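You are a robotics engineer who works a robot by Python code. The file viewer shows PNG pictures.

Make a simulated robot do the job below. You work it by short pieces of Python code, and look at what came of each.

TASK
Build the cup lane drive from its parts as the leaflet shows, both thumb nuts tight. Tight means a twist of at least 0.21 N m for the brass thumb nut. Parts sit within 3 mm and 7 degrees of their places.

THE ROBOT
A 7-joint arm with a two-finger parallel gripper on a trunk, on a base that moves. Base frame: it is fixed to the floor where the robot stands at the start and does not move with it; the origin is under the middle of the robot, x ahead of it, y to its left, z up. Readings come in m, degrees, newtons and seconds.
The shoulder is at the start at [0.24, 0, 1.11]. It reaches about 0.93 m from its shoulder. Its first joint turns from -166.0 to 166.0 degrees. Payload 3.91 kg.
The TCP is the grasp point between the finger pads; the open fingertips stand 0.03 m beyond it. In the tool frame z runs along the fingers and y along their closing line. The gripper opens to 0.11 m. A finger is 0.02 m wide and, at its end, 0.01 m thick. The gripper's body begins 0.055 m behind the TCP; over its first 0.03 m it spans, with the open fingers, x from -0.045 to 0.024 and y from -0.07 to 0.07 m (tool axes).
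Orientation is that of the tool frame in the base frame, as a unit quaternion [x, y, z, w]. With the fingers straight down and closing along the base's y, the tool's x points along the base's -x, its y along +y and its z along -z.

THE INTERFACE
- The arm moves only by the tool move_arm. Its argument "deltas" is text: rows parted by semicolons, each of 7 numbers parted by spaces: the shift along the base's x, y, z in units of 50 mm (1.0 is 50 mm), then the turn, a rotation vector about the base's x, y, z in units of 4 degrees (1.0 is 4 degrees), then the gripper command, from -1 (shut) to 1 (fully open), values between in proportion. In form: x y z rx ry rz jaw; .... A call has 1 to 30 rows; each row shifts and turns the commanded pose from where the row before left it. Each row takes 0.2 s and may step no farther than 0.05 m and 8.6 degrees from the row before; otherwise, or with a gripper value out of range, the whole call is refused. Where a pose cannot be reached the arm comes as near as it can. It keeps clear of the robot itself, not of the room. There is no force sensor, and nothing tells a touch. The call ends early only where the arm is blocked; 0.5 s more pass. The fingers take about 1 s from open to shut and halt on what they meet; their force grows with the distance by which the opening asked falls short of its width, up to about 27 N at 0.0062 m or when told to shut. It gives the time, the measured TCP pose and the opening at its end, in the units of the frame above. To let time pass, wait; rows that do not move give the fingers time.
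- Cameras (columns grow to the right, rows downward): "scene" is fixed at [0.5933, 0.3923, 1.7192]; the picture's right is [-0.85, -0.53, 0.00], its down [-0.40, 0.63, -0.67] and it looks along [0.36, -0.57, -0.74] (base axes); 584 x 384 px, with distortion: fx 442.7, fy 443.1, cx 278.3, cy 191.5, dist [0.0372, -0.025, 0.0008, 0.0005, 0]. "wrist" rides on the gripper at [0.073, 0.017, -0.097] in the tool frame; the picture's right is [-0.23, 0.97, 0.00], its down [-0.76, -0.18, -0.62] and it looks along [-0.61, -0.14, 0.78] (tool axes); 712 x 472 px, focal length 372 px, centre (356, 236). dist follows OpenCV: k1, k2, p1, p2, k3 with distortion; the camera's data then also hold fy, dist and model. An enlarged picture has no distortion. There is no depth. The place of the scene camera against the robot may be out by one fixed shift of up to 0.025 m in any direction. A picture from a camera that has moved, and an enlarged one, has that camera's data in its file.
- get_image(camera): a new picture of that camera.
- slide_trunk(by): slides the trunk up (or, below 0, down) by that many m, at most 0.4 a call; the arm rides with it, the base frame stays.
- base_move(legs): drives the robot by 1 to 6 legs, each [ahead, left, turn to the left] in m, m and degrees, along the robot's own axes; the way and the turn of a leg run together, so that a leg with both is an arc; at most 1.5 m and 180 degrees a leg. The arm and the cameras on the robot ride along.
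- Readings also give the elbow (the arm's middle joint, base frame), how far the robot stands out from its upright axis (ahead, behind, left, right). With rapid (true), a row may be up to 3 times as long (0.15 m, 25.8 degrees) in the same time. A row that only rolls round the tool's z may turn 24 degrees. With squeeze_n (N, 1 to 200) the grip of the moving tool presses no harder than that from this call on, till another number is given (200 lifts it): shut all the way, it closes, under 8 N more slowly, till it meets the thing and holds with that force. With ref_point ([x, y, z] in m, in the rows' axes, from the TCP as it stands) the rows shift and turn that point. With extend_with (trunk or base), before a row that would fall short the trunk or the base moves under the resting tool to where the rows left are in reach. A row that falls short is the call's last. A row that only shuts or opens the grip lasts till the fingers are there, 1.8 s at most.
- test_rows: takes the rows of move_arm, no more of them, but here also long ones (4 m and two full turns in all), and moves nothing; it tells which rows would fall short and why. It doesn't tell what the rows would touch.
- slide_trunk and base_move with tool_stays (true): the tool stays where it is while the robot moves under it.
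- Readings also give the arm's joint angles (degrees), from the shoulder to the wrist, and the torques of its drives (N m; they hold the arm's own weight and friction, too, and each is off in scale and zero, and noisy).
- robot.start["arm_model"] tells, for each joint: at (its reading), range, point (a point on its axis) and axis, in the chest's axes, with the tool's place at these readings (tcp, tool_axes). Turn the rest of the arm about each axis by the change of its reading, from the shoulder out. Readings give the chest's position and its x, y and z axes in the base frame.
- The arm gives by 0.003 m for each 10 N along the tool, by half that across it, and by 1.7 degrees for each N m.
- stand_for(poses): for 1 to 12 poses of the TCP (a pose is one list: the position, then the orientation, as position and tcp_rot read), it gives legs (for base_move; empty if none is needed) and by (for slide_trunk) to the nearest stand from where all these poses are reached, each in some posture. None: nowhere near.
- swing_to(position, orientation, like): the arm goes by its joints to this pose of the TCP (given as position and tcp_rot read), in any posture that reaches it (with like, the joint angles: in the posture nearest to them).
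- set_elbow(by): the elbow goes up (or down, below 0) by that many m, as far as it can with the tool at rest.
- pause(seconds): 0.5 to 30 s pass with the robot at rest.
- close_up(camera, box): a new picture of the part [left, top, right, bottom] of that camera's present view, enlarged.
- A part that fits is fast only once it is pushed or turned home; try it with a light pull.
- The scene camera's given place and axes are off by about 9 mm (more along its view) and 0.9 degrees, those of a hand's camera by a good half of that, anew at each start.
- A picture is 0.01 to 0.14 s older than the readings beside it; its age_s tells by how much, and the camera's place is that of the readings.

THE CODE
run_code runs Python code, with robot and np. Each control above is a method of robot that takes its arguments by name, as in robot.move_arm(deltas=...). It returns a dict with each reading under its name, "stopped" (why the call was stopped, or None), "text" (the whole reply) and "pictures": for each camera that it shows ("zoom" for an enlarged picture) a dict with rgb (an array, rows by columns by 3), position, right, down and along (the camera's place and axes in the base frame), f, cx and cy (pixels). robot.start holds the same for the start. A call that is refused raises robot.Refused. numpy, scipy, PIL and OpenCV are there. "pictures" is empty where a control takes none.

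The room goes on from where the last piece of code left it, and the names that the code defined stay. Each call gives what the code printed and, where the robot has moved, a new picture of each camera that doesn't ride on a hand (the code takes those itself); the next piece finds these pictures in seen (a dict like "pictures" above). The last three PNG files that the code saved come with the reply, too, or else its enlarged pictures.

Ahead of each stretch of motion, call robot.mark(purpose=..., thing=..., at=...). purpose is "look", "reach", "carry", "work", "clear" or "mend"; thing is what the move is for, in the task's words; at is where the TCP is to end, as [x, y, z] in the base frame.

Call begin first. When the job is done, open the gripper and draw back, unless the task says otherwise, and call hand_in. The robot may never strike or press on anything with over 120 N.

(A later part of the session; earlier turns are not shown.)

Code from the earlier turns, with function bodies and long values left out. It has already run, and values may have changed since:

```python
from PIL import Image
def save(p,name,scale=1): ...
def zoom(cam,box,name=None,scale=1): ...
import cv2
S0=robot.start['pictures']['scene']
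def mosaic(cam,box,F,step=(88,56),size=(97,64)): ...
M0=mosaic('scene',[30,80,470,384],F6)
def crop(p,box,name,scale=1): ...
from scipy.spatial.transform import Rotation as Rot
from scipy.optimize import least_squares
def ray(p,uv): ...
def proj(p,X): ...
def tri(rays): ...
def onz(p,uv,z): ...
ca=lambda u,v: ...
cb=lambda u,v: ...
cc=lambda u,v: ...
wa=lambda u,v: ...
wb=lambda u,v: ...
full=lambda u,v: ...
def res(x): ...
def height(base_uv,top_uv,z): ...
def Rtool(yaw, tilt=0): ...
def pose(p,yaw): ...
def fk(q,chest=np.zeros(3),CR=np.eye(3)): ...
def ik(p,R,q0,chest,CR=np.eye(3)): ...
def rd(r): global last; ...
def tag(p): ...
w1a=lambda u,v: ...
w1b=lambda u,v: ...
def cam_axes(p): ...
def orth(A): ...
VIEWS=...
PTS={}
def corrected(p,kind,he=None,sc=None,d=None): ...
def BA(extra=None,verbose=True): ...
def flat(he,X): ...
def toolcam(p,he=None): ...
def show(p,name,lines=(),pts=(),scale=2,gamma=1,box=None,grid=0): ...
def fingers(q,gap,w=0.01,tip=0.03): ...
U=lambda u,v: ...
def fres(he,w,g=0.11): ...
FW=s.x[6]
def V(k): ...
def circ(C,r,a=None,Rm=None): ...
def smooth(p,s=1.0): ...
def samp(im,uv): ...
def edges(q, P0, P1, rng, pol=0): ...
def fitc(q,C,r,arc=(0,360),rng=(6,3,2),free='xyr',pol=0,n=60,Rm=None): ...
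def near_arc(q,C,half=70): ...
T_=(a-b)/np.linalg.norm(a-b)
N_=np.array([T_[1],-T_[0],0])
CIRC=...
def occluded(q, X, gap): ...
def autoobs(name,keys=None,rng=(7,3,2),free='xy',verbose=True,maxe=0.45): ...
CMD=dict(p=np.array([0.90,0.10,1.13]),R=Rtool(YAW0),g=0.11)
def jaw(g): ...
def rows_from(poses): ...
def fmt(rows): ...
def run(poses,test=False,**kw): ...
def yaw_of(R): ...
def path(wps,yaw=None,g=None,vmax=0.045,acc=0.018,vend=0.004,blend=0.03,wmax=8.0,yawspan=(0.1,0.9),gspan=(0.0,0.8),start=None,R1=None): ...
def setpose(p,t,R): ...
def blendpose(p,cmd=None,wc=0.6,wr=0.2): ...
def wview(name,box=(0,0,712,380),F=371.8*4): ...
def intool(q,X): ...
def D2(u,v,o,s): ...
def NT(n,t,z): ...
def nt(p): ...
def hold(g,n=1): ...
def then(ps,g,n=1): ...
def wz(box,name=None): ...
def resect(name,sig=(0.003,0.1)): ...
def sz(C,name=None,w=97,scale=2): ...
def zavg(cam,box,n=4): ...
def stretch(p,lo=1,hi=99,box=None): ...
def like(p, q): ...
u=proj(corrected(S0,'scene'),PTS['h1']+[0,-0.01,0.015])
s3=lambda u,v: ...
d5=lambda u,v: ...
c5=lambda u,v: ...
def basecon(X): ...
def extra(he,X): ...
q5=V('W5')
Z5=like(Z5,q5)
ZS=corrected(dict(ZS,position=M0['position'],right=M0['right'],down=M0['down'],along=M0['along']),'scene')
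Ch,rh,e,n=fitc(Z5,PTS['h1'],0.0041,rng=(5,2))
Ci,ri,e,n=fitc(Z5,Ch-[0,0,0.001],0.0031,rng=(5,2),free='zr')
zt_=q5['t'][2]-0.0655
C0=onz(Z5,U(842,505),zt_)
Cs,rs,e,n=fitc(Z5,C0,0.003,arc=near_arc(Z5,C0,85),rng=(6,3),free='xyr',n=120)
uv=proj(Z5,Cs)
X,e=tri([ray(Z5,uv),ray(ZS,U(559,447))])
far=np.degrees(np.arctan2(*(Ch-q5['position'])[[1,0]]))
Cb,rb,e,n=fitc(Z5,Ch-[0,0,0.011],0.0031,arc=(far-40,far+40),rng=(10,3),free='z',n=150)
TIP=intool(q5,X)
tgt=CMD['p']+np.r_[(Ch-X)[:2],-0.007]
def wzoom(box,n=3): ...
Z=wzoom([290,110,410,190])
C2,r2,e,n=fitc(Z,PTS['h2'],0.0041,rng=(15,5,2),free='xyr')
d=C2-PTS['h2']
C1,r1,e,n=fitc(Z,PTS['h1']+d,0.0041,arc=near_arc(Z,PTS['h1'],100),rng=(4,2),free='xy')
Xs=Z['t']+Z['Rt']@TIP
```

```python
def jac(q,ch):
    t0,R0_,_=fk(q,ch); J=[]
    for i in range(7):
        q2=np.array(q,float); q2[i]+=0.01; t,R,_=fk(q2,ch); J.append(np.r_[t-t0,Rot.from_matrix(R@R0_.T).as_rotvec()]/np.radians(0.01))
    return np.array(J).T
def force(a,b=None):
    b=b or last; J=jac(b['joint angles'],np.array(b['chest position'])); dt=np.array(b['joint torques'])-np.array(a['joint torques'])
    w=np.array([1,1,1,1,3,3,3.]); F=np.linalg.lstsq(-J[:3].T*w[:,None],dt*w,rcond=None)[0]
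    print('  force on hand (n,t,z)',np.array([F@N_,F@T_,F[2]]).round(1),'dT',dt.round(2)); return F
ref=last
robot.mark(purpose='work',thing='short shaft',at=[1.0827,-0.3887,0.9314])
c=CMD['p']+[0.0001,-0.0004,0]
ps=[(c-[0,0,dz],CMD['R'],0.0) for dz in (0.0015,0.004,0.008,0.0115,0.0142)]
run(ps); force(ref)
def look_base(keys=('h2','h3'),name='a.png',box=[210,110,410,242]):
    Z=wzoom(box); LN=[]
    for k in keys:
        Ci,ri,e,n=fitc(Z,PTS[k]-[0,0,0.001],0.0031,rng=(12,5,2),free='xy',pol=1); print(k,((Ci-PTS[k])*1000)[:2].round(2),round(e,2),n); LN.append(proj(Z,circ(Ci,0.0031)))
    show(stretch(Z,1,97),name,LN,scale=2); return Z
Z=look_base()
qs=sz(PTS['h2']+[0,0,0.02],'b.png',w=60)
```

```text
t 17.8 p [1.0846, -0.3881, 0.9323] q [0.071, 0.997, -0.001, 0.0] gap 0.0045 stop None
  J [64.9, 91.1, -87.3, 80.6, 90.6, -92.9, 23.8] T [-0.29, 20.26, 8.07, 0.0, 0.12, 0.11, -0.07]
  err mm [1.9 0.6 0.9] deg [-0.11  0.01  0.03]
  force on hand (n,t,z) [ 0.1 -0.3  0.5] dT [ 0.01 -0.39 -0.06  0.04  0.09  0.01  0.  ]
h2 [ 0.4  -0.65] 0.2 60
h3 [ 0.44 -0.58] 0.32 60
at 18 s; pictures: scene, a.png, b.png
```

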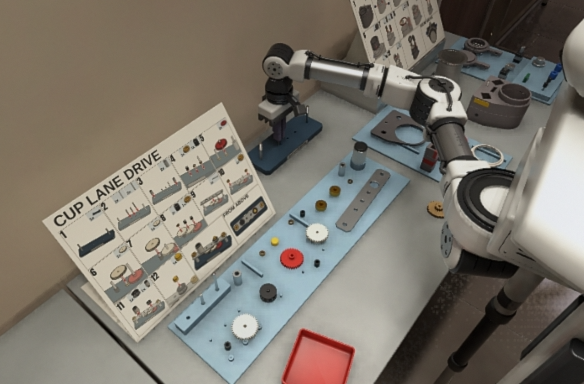

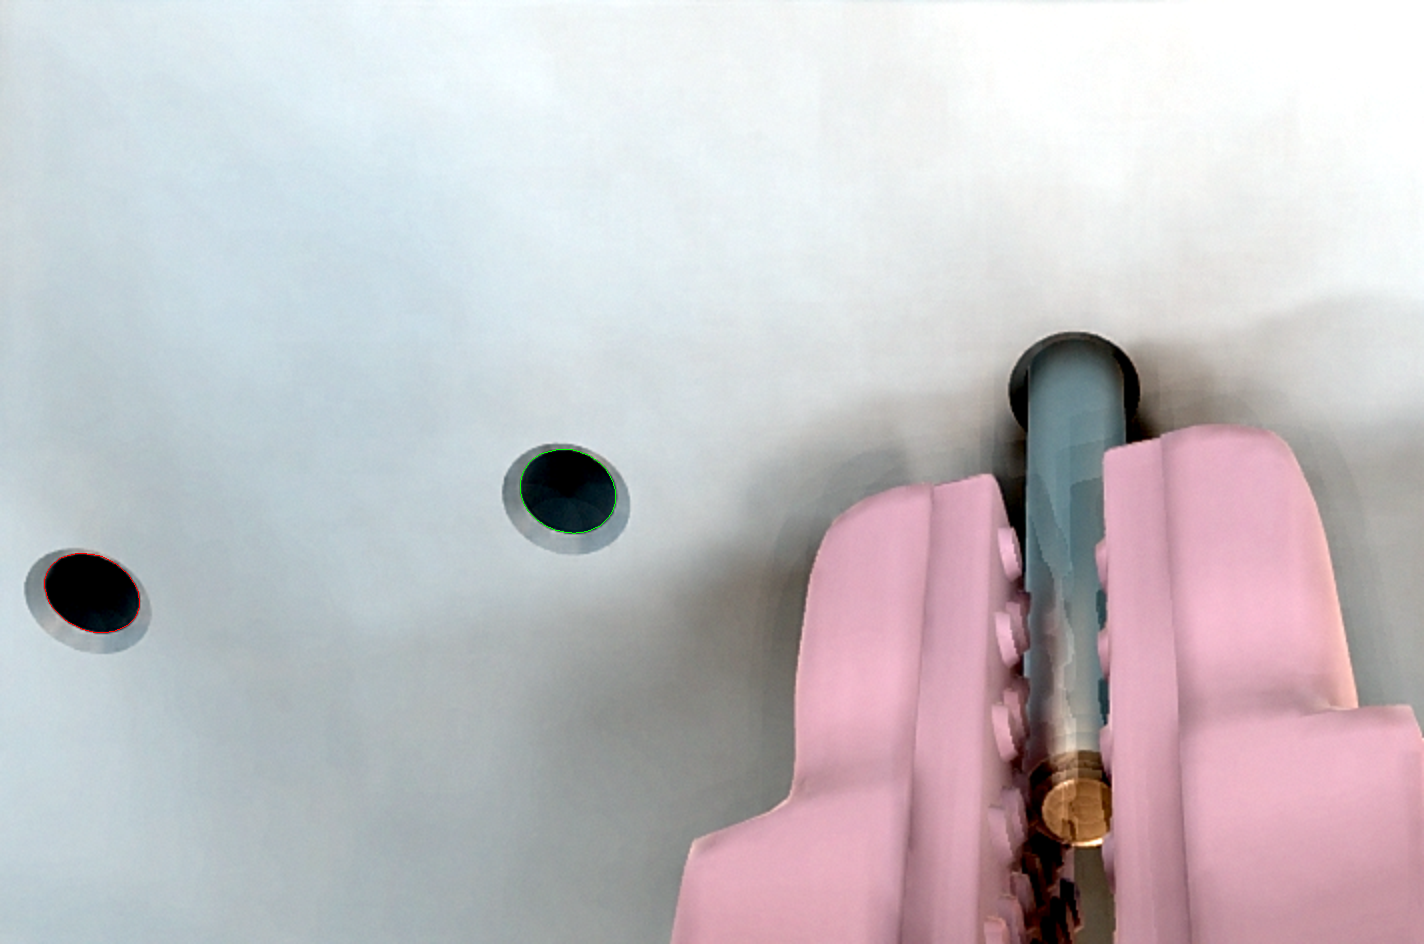

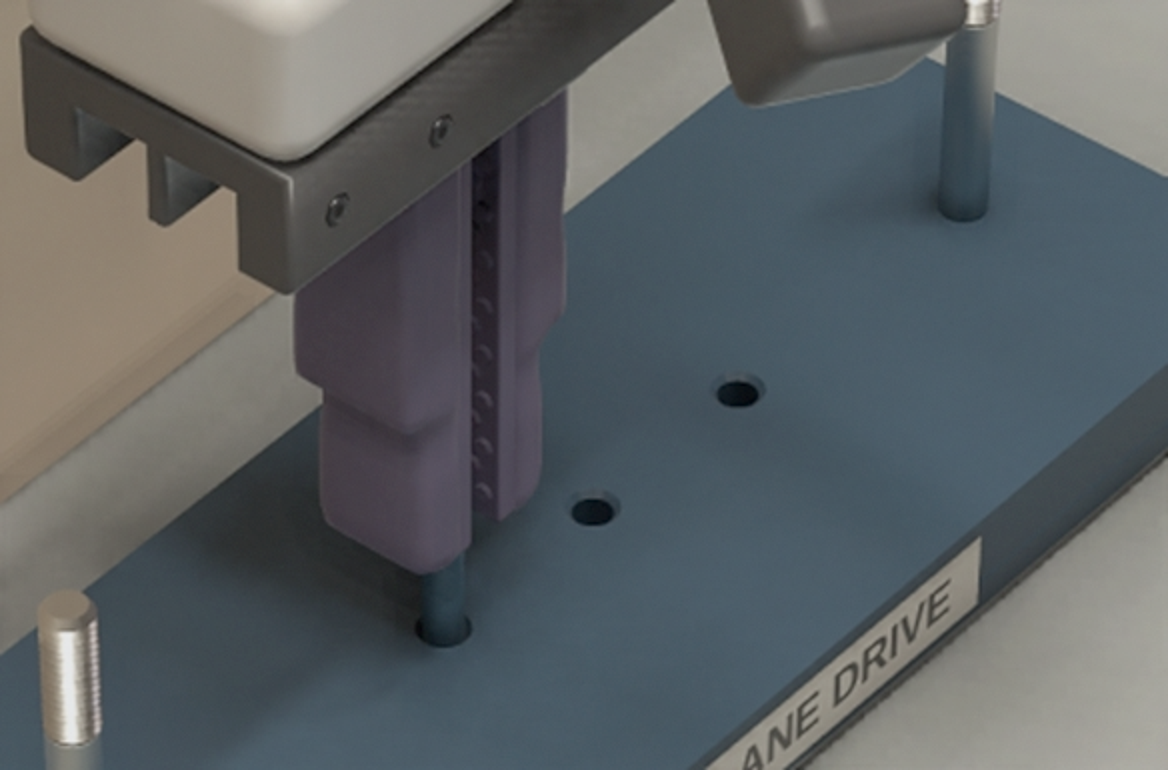

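```python
c=CMD['p'].copy(); run([(c-[0,0,0.0025],CMD['R'],0.0)]); force(ref)
Z=look_base()
```

```text
t 18.2 p [1.0845, -0.3881, 0.9322] q [0.071, 0.997, -0.002, 0.001] gap 0.0045 stop None
  J [64.9, 91.1, -87.3, 80.6, 90.4, -92.8, 23.8] T [0.15, 17.51, 6.54, 0.76, -0.02, 0.22, -0.01]
  err mm [1.8 0.6 3.3] deg [-0.24 -0.1   0.03]
  force on hand (n,t,z) [-0.3 -0.2  5.8] dT [ 0.45 -3.14 -1.59  0.8  -0.05  0.12  0.06]
h2 [-0.25 -0.11] 0.38 60
h3 [-0.16  0.27] 0.49 60
at 18 s; pictures: scene, a.png
```

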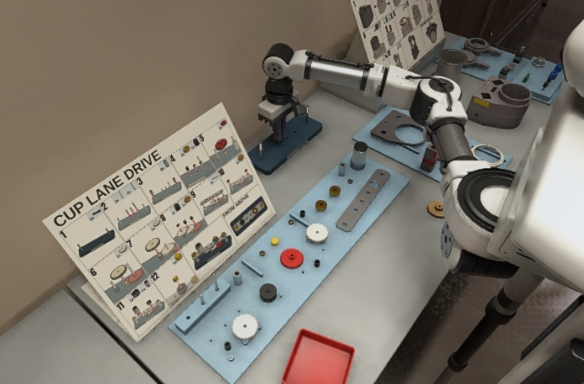

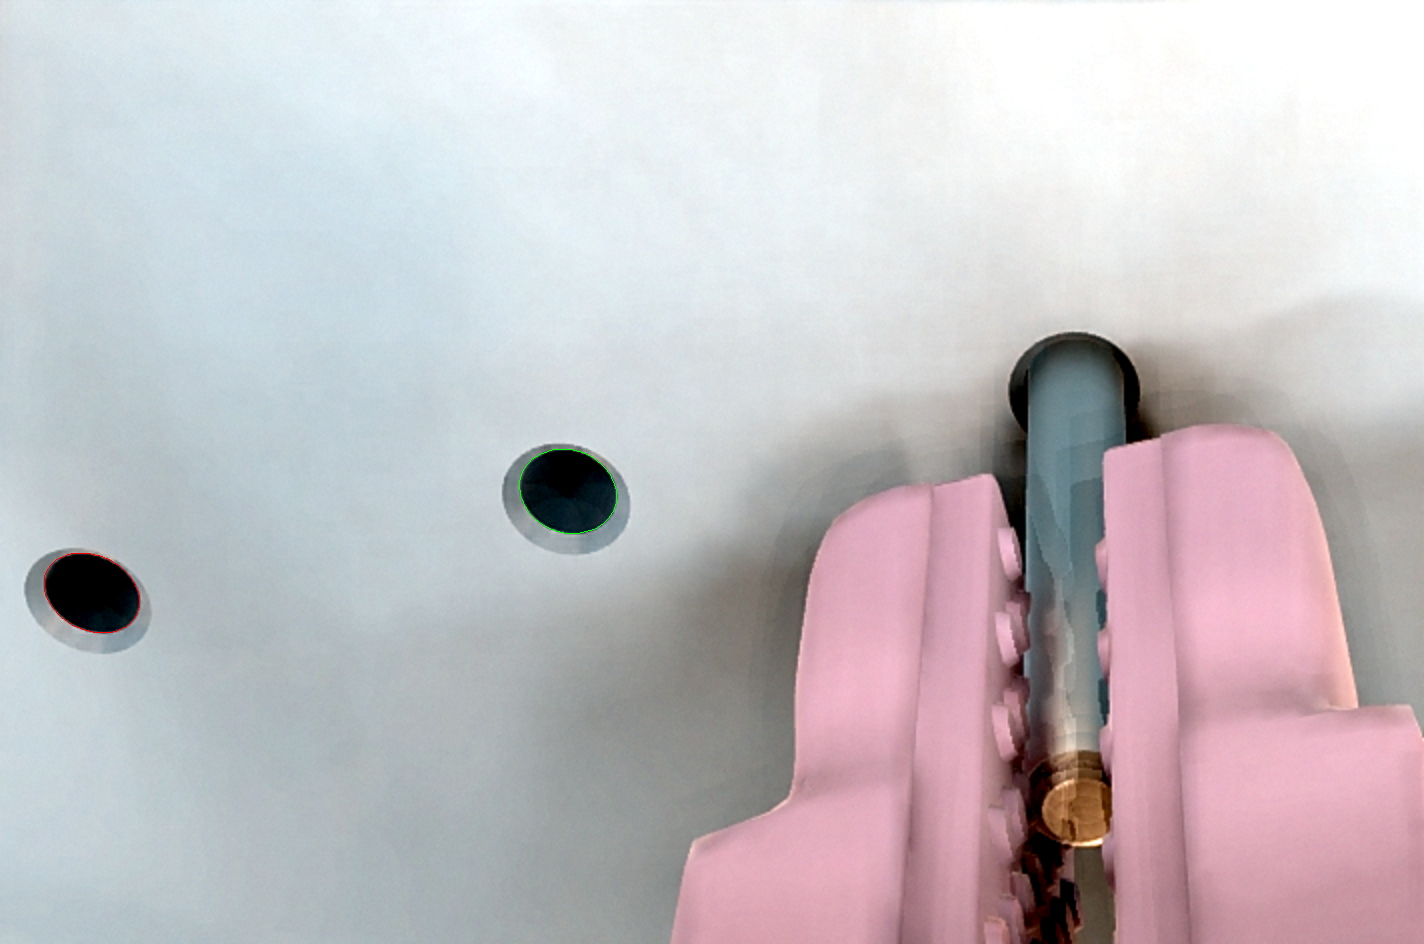

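```python
# rectify leaflet from the close wrist views
qS=V('S'); q2=V('W2'); q1=V('W1')
LBL=tri([ray(qS,full(322,780)),ray(q2,d5(1368,327)),ray(q1,w1b(1750,859))]); LBR=tri([ray(qS,full(733,401)),ray(q2,d5(404,533)),ray(q1,w1a(1330,825))]); print(LBL,LBR)
LBL,LBR=LBL[0],LBR[0]
s=least_squares(lambda x:np.r_[proj(qS,LBL+x)-full(38,422),proj(qS,LBR+x)-full(570,67),3000*x@(LBR-LBL)/0.42],[0.14,0,0.26]); LUP=s.x; print(LUP,np.linalg.norm(LUP),np.linalg.norm(LBR-LBL),s.fun)
def rect(q,u0,u1,v0,v1,ppm=14):
    ex=(LBR-LBL)/np.linalg.norm(LBR-LBL); ey=LUP/np.linalg.norm(LUP)
    us=np.arange(u0,u1,1/ppm)/1000; vs=np.arange(v1,v0,-1/ppm)/1000
    P=LBL+us[None,:,None]*ex+vs[:,None,None]*ey; uv=proj(q,P).astype(np.float32)
    return cv2.remap(q['rgb'],uv[...,0],uv[...,1],cv2.INTER_CUBIC)
Image.fromarray(rect(V('W3'),85,290,5,100,9)).save('a.png')
Image.fromarray(rect(q2,5,175,90,180,11)).save('b.png')
Image.fromarray(rect(qS,90,420,180,275,6)).save('c.png')
```

```text
(array([1.0224, 0.229 , 0.8668]), [np.float64(0.00034244028268112586), np.float64(0.00019107464086722155), np.float64(0.0003270504390057975)]) (array([ 0.9667, -0.185 ,  0.8619]), [np.float64(0.0012974713430720906), np.float64(0.0008675581621090335), np.float64(0.0004444258092175861)])
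[ 0.1491 -0.0206  0.2577] 0.2984124427575841 0.4177226882347493 [ 3.6796 -7.0579  0.197   4.7248 -7.2672]
at 18 s; pictures: a.png, b.png, c.png
```

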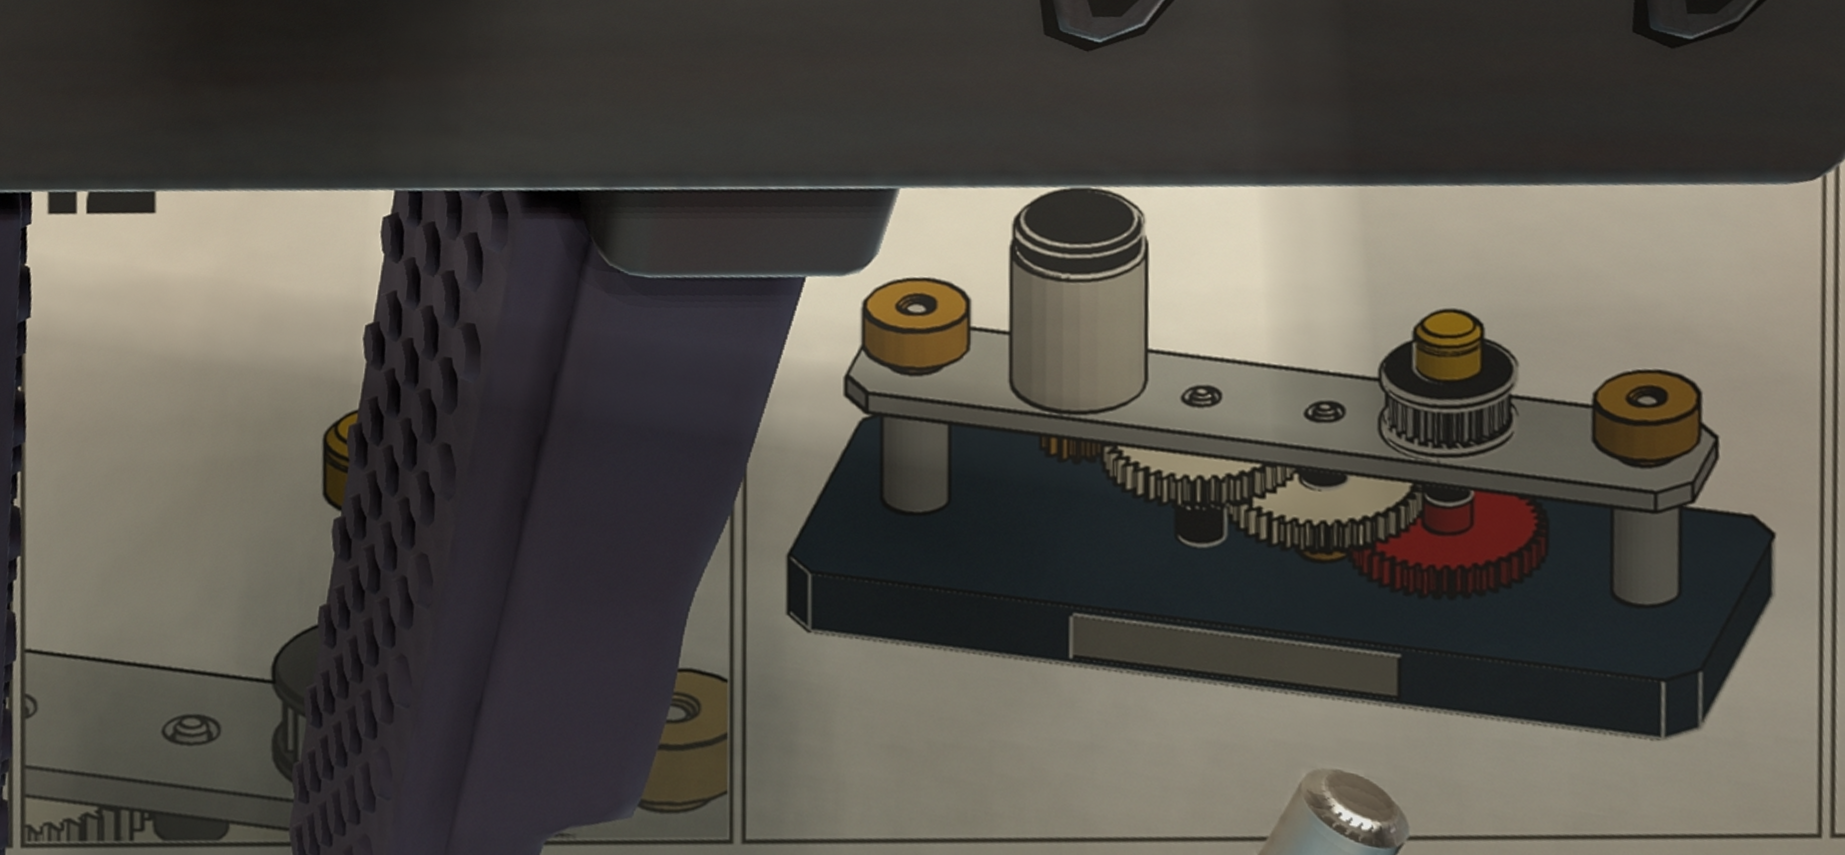

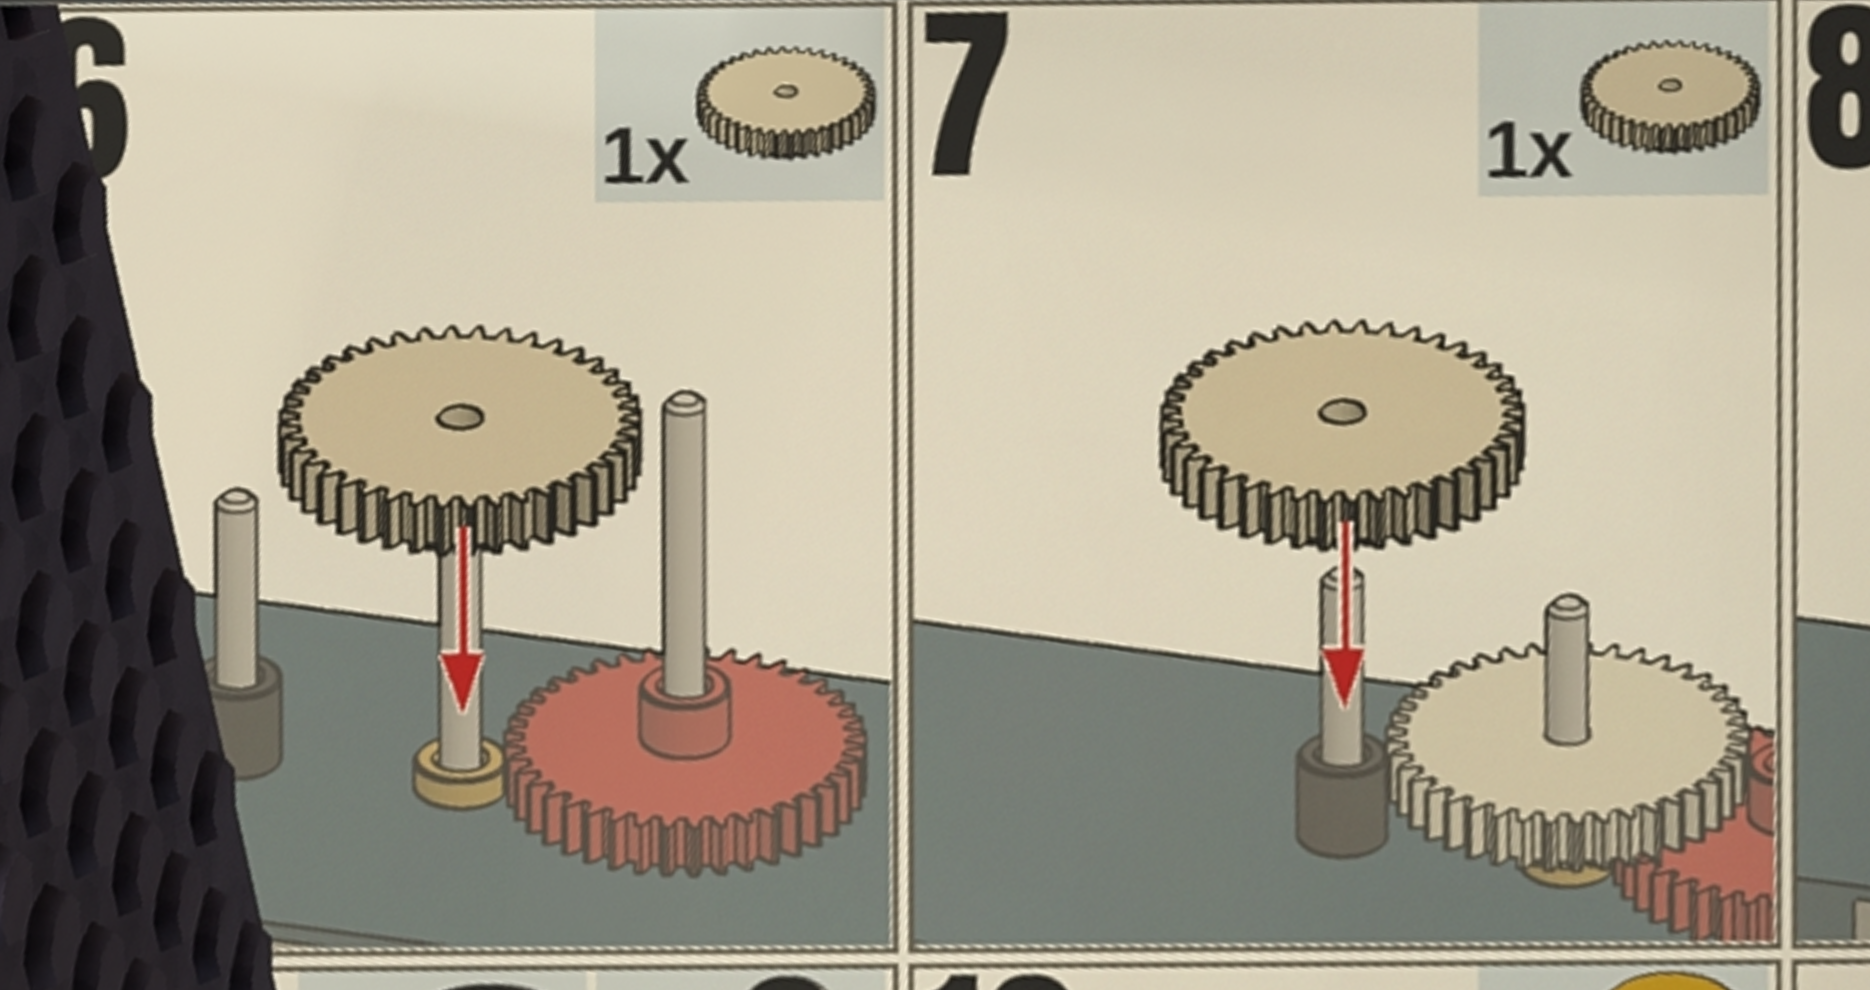

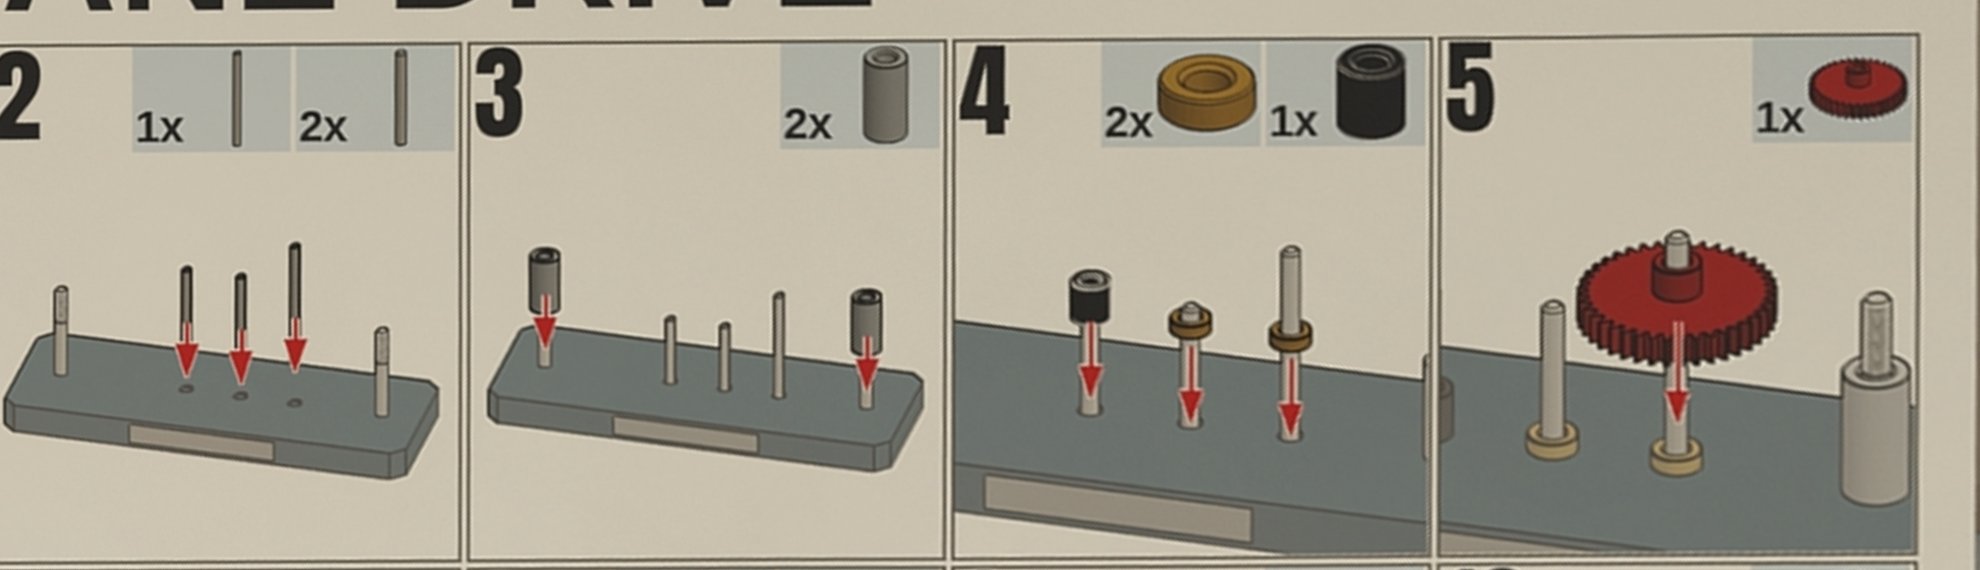

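```python
def mark(purpose,thing,at): robot.mark(purpose=purpose,thing=thing,at=[round(float(v),4) for v in at])
def up(p,z): return np.r_[p[:2],z]
c=CMD['p'].copy()
mark('clear','short shaft',up(c,0.97))
run(hold(0.016))
G=up((PTS['sh2']+PTS['rack2'])/2,0.9316)
mark('reach','short shaft',G)
ps=path([up(c,1.0),NT(0.97,-0.10,1.01),up(G,1.015),G],blend=[0.03,0.1,0.035],g=0.016)
ps=then(ps,0.0); print(len(ps)); run(ps)
Z=wzoom([210,110,410,242]); LN=[]
for k in('rack1','rack3'):
    LN.append((proj(Z,circ(PTS[k],0.0044)),'cyan'))
LN.append((proj(Z,circ(PTS['rack2'],0.0044)),'cyan'))
show(Z,'a.png',LN,scale=1.5)
qs=sz(PTS['h2']+[0,0,0.02],'b.png',w=70,scale=1.5)
```

```text
t 19.1 p [1.0826, -0.3888, 0.9286] q [0.071, 0.997, -0.001, 0.001] gap 0.0155 stop None
  J [65.0, 90.9, -87.5, 80.8, 90.3, -92.6, 23.9] T [-0.01, 21.0, 8.8, 0.5, 0.08, 0.11, -0.06]
  err mm [-0.1 -0.1 -0.3] deg [-0.12 -0.11  0.03]
19
t 23.7 p [0.9597, 0.1059, 0.9325] q [0.071, 0.997, -0.001, 0.001] gap 0.0046 stop None
  J [23.1, 98.4, -91.8, 107.4, 97.4, -86.0, 92.1] T [-0.2, 17.24, 8.58, -0.89, 0.07, 0.04, -0.05]
  err mm [1.6 0.7 0.9] deg [-0.12 -0.11  0.03]
at 24 s; pictures: scene, a.png, b.png
```

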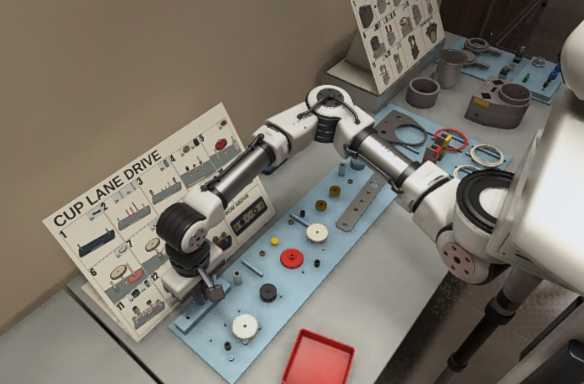

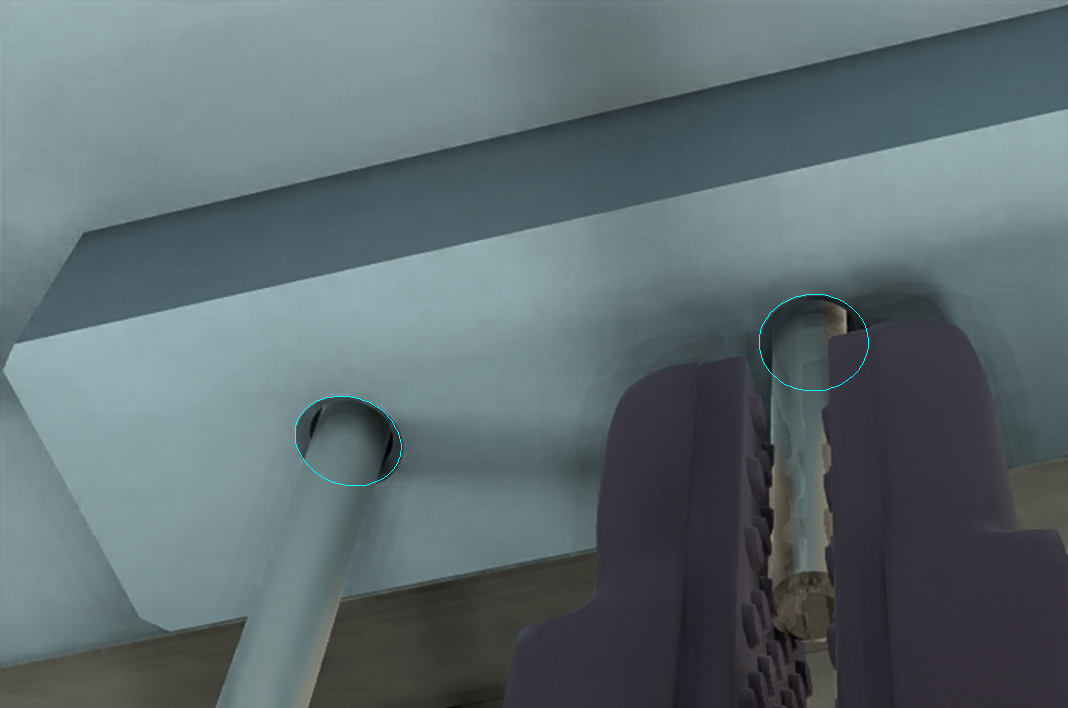

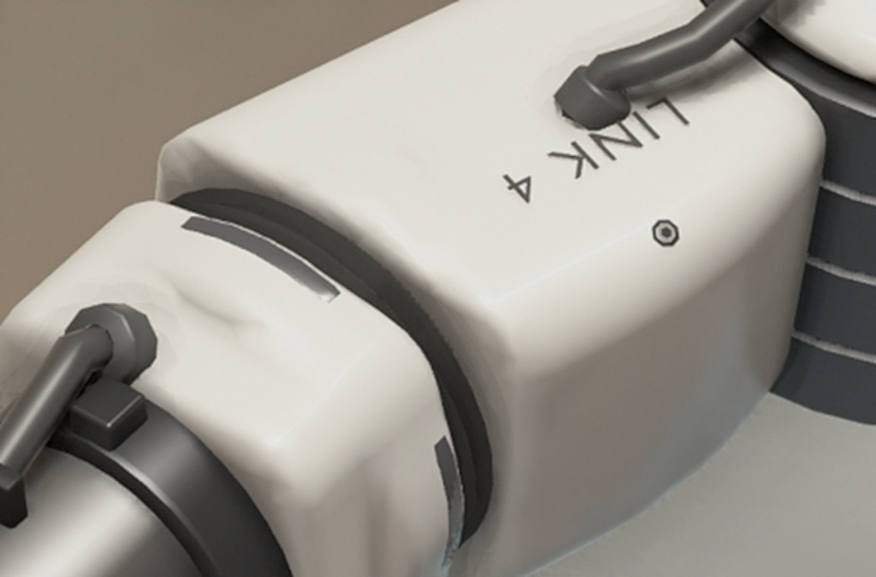

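```python
def liftout(c,h=0.027): return [(c+[0,0,0.008],CMD['R'],CMD['g']),(c+[0,0,h],CMD['R'],CMD['g'])]
H=up(PTS['h2']+0.0003*N_,0.9465)
mark('carry','short shaft',up(H,0.931))
c=CMD['p'].copy(); ps=liftout(c)
ps+=path([c+[0,0,0.065],NT(0.90,0.19,1.022),NT(0.97,-0.10,1.02),up(H,1.005),H],blend=[0.02,0.05,0.1,0.035],start=ps[-1],acc=0.03,vend=0.003)
run(ps); ref=last
def shaft_check(hk,ztip=0.0649,box=[290,100,410,180]):
    Z=wzoom(box)
    C1,r1,e,n=fitc(Z,PTS[hk],0.0041,arc=near_arc(Z,PTS[hk],100),rng=(18,5,2),free='xy',pol=1); print(hk,((C1-PTS[hk])*1000).round(2),round(e,2),n)
    X0=Z['t']+Z['Rt']@[0.0005,-0.0003,ztip]
    Cs,rs,e,n=fitc(Z,X0,0.003,arc=near_arc(Z,X0,88),rng=(10,4,2),free='xy',n=120); print('tip in tool',(intool(Z,Cs)*1000).round(2),round(e,2),n,'to hole',((C1-Cs)*1000).round(2))
    show(stretch(Z,1,95),'a.png',[proj(Z,circ(C1,0.0041)),proj(Z,circ(Cs,0.003))],scale=1.5)
    u=proj(corrected(S0,'scene'),PTS[hk]+[0,0,0.01]); ZS=corrected(zavg('scene',[int(u[0])-24,int(u[1])-16,int(u[0])+25,int(u[1])+16],6),'scene')
    show(stretch(ZS,1,85),'b.png',[proj(ZS,circ(PTS[hk],0.0041)),proj(ZS,circ(PTS[hk]+Cs-C1,0.003)),proj(ZS,circ(PTS[hk]+Cs-C1+[0,0,0.015],0.003))],scale=3,box=[150,80,450,300])
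    return C1-Cs
dv=shaft_check('h2')
```

```text
t 27.9 p [1.0793, -0.4216, 0.9471] q [0.071, 0.997, -0.002, 0.001] gap 0.0046 stop None
  J [66.3, 91.4, -85.0, 77.2, 90.0, -95.1, 19.0] T [0.49, 21.08, 8.29, 0.96, 0.03, 0.1, 0.01]
  err mm [1.6 0.7 0.6] deg [-0.24 -0.1   0.03]
h2 [-0.15  0.03  0.  ] 0.16 33
tip in tool [ 0.1  -0.38 64.9 ] 0.16 58 to hole [-1.02  0.84 -4.06]
at 28 s; pictures: scene, a.png, b.png
```

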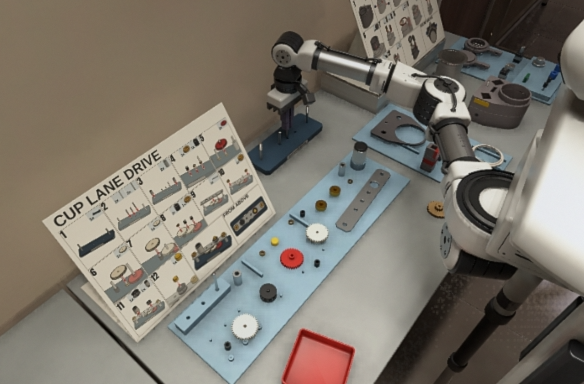

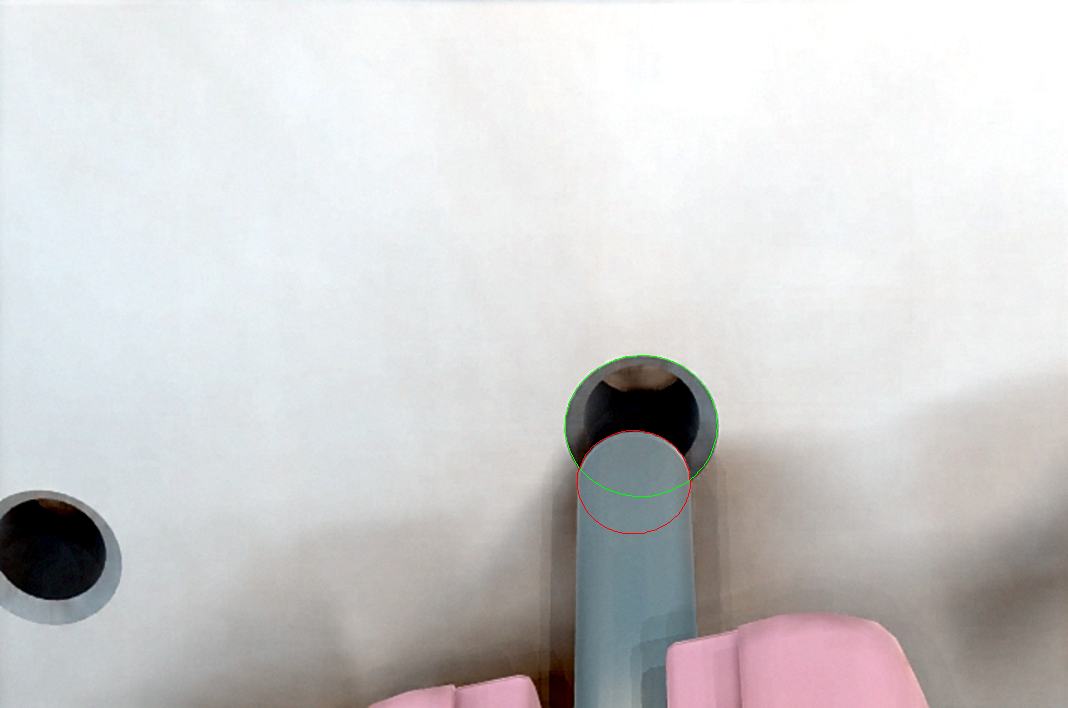

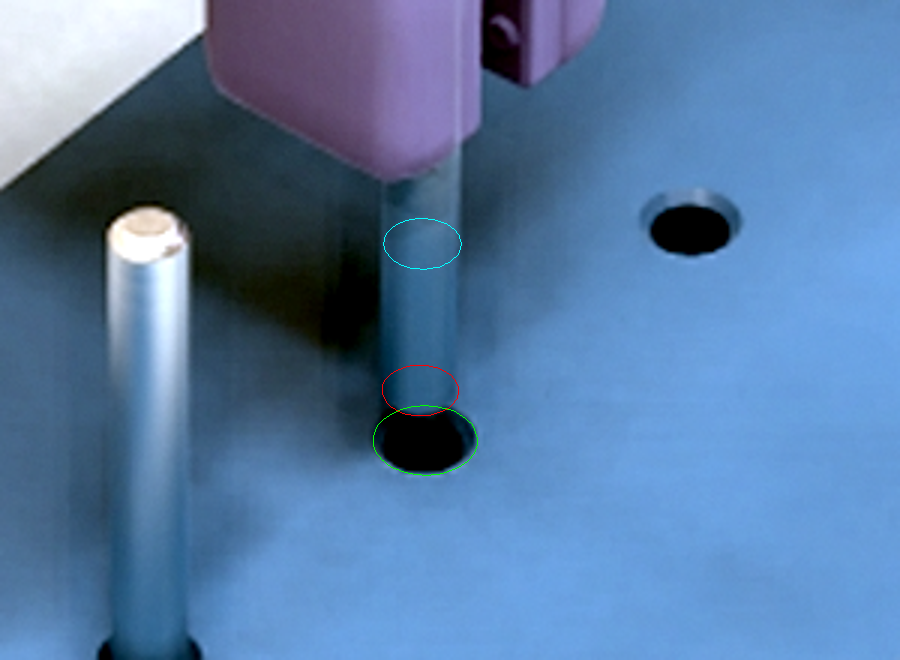

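```python
def insert(dv,zend,first=0.0015,steps=(0.004,),vmax=0.005,k=1.0):
    c=CMD['p']+np.r_[k*np.asarray(dv)[:2],0]; z0=c[2]; zs=[z0-first]
    z=z0-first; v=0.0025
    while z-zend>1e-5:
        rem=z-zend; st=min(v,rem) if rem>v*1.4 or rem<=v else rem/2
        if rem>0.003: st=min(st,max(rem*0.55,0.003))
        z-=st; zs.append(z); v=min(v*1.6,vmax)
    return [(up(c,z),CMD['R'],CMD['g']) for z in zs]
mark('work','short shaft',up(CMD['p']+dv,0.9315))
ps=insert(dv,0.9298); print([round(p[0][2],4) for p in ps]); run(ps); force(ref)
Z=look_base(('h3',))
```

```text
[np.float64(0.945), np.float64(0.9425), np.float64(0.9385), np.float64(0.9337), np.float64(0.9307), np.float64(0.9298)]
t 29.3 p [1.0779, -0.4222, 0.9314] q [0.071, 0.997, -0.003, 0.003] gap 0.0046 stop None
  J [66.7, 90.0, -85.6, 78.3, 88.7, -94.1, 19.6] T [-0.29, 17.64, 6.73, 1.58, 0.53, -0.3, 0.02]
  err mm [ 1.3 -0.8  1.6] deg [-0.37 -0.32  0.03]
  force on hand (n,t,z) [ 2.4 -2.   5.2] dT [-0.78 -3.44 -1.56  0.62  0.5  -0.4   0.01]
h3 [-0.68 -0.15] 0.42 60
at 29 s; pictures: scene, a.png
```

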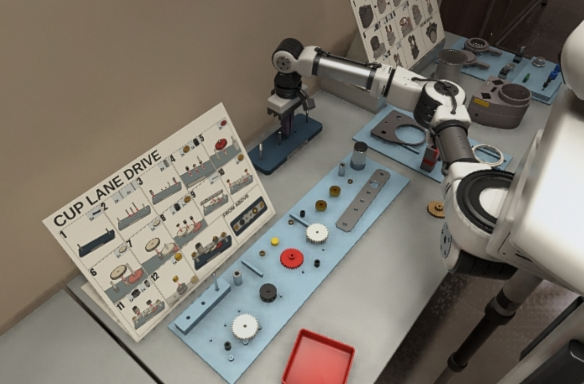

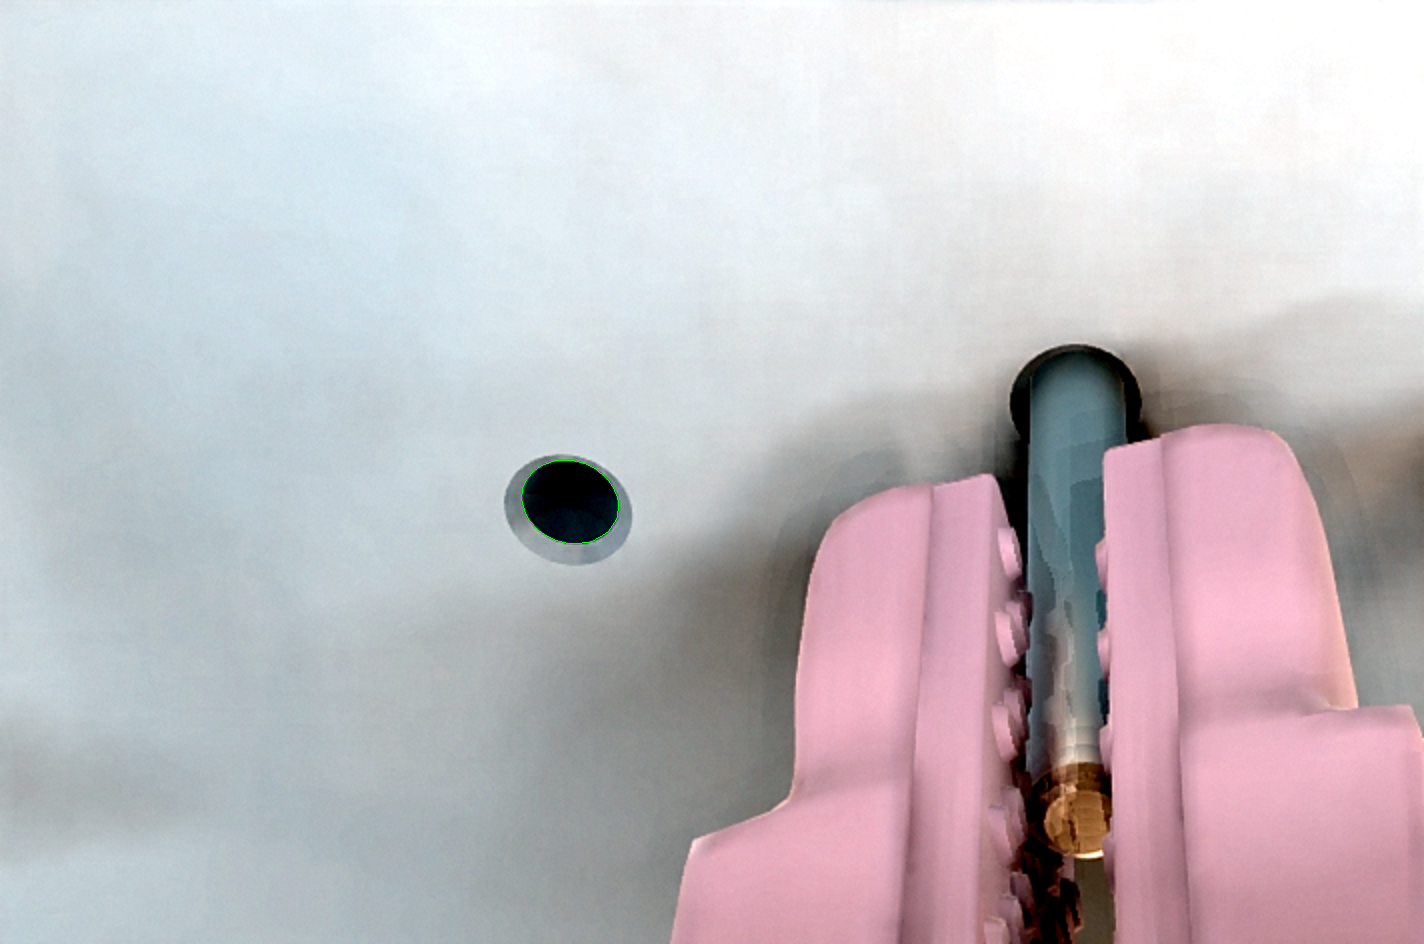

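```python
c=CMD['p'].copy()
mark('clear','short shaft',up(c,0.97))
run(hold(0.016))
G=up((PTS['sh3']+PTS['rack3'])/2,0.9316)
mark('reach','long shaft',G)
ps=path([up(c,1.0),NT(0.97,-0.11,1.01),up(G,1.02),G],blend=[0.03,0.1,0.03],g=0.016)
ps=then(ps,0.0); print(len(ps)); run(ps)
Z=wzoom([210,110,450,270]); 
show(Z,'a.png',[proj(Z,circ(PTS['rack3'],0.0044)),proj(Z,circ(PTS['sh3'],0.002)),proj(Z,circ(PTS['sleeve1'],0.0087))],scale=1.5)
```

```text
t 30.1 p [1.0775, -0.4217, 0.9285] q [0.071, 0.997, 0.0, 0.0] gap 0.0155 stop None
  J [66.7, 89.8, -85.6, 78.2, 88.9, -94.1, 19.5] T [-0.52, 20.66, 8.52, 0.52, 0.15, -0.02, -0.06]
  err mm [ 0.9 -0.3 -1.3] deg [0.   0.   0.03]
19
t 34.8 p [0.9543, 0.0659, 0.9304] q [0.071, 0.997, 0.001, 0.0] gap 0.005 stop None
  J [29.6, 96.3, -90.2, 112.3, 95.6, -87.4, 90.7] T [0.11, 16.65, 8.52, -0.36, 0.09, 0.1, -0.05]
  err mm [ 1.6  0.3 -1.2] deg [ 0.11 -0.01  0.03]
at 35 s; pictures: scene, a.png
```

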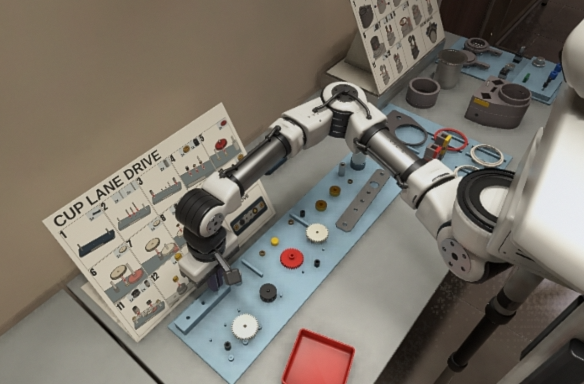

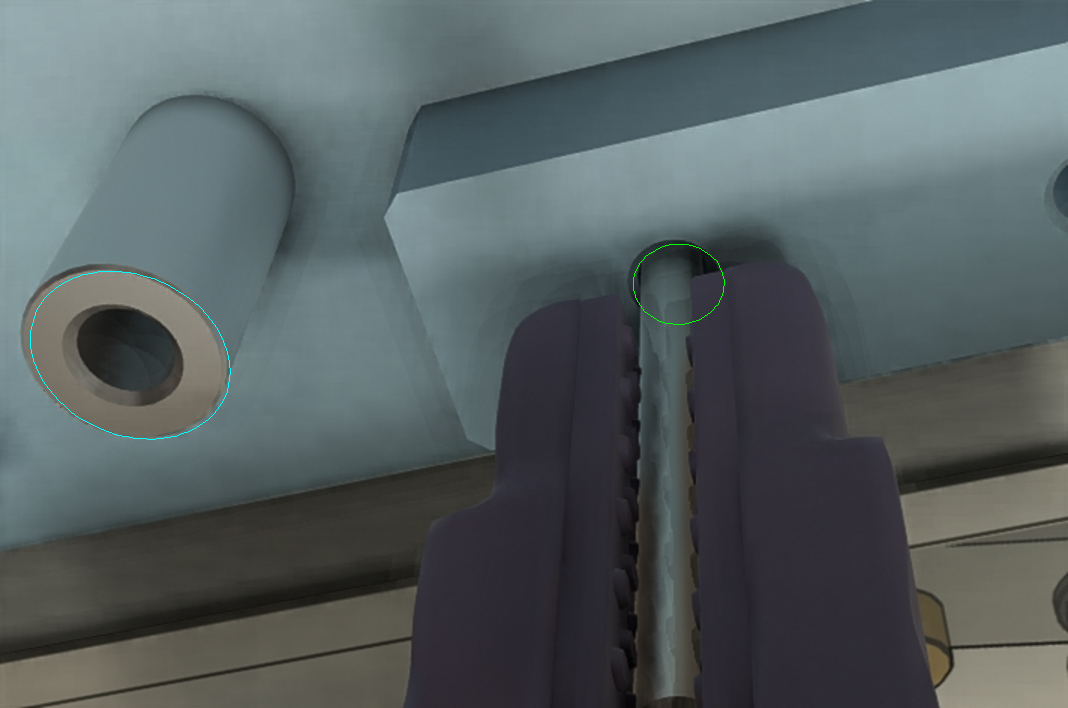

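```python
H=up(PTS['h3']+0.0002*N_+0.0004*T_,0.9465)
mark('carry','long shaft',up(H,0.931))
c=CMD['p'].copy(); ps=liftout(c)
ps+=path([up(c,1.005),NT(0.96,-0.11,1.015),up(H,1.005),H],blend=[0.028,0.1,0.035],start=ps[-1],acc=0.03,vend=0.003)
run(ps); ref=last
dv=shaft_check('h3')
```

```text
t 39.0 p [1.0737, -0.4567, 0.9457] q [0.071, 0.997, 0.0, 0.0] gap 0.005 stop None
  J [67.5, 89.5, -84.3, 73.8, 87.9, -95.2, 14.2] T [0.44, 22.33, 8.29, 1.26, 0.06, 0.01, 0.02]
  err mm [ 0.7 -1.4 -0.8] deg [0.   0.   0.03]
h3 [-0.19  0.13  0.  ] 0.14 33
tip in tool [ 0.64 -0.44 64.9 ] 0.2 58 to hole [ 0.17  0.82 -3.85]
at 39 s; pictures: scene, a.png, b.png
```

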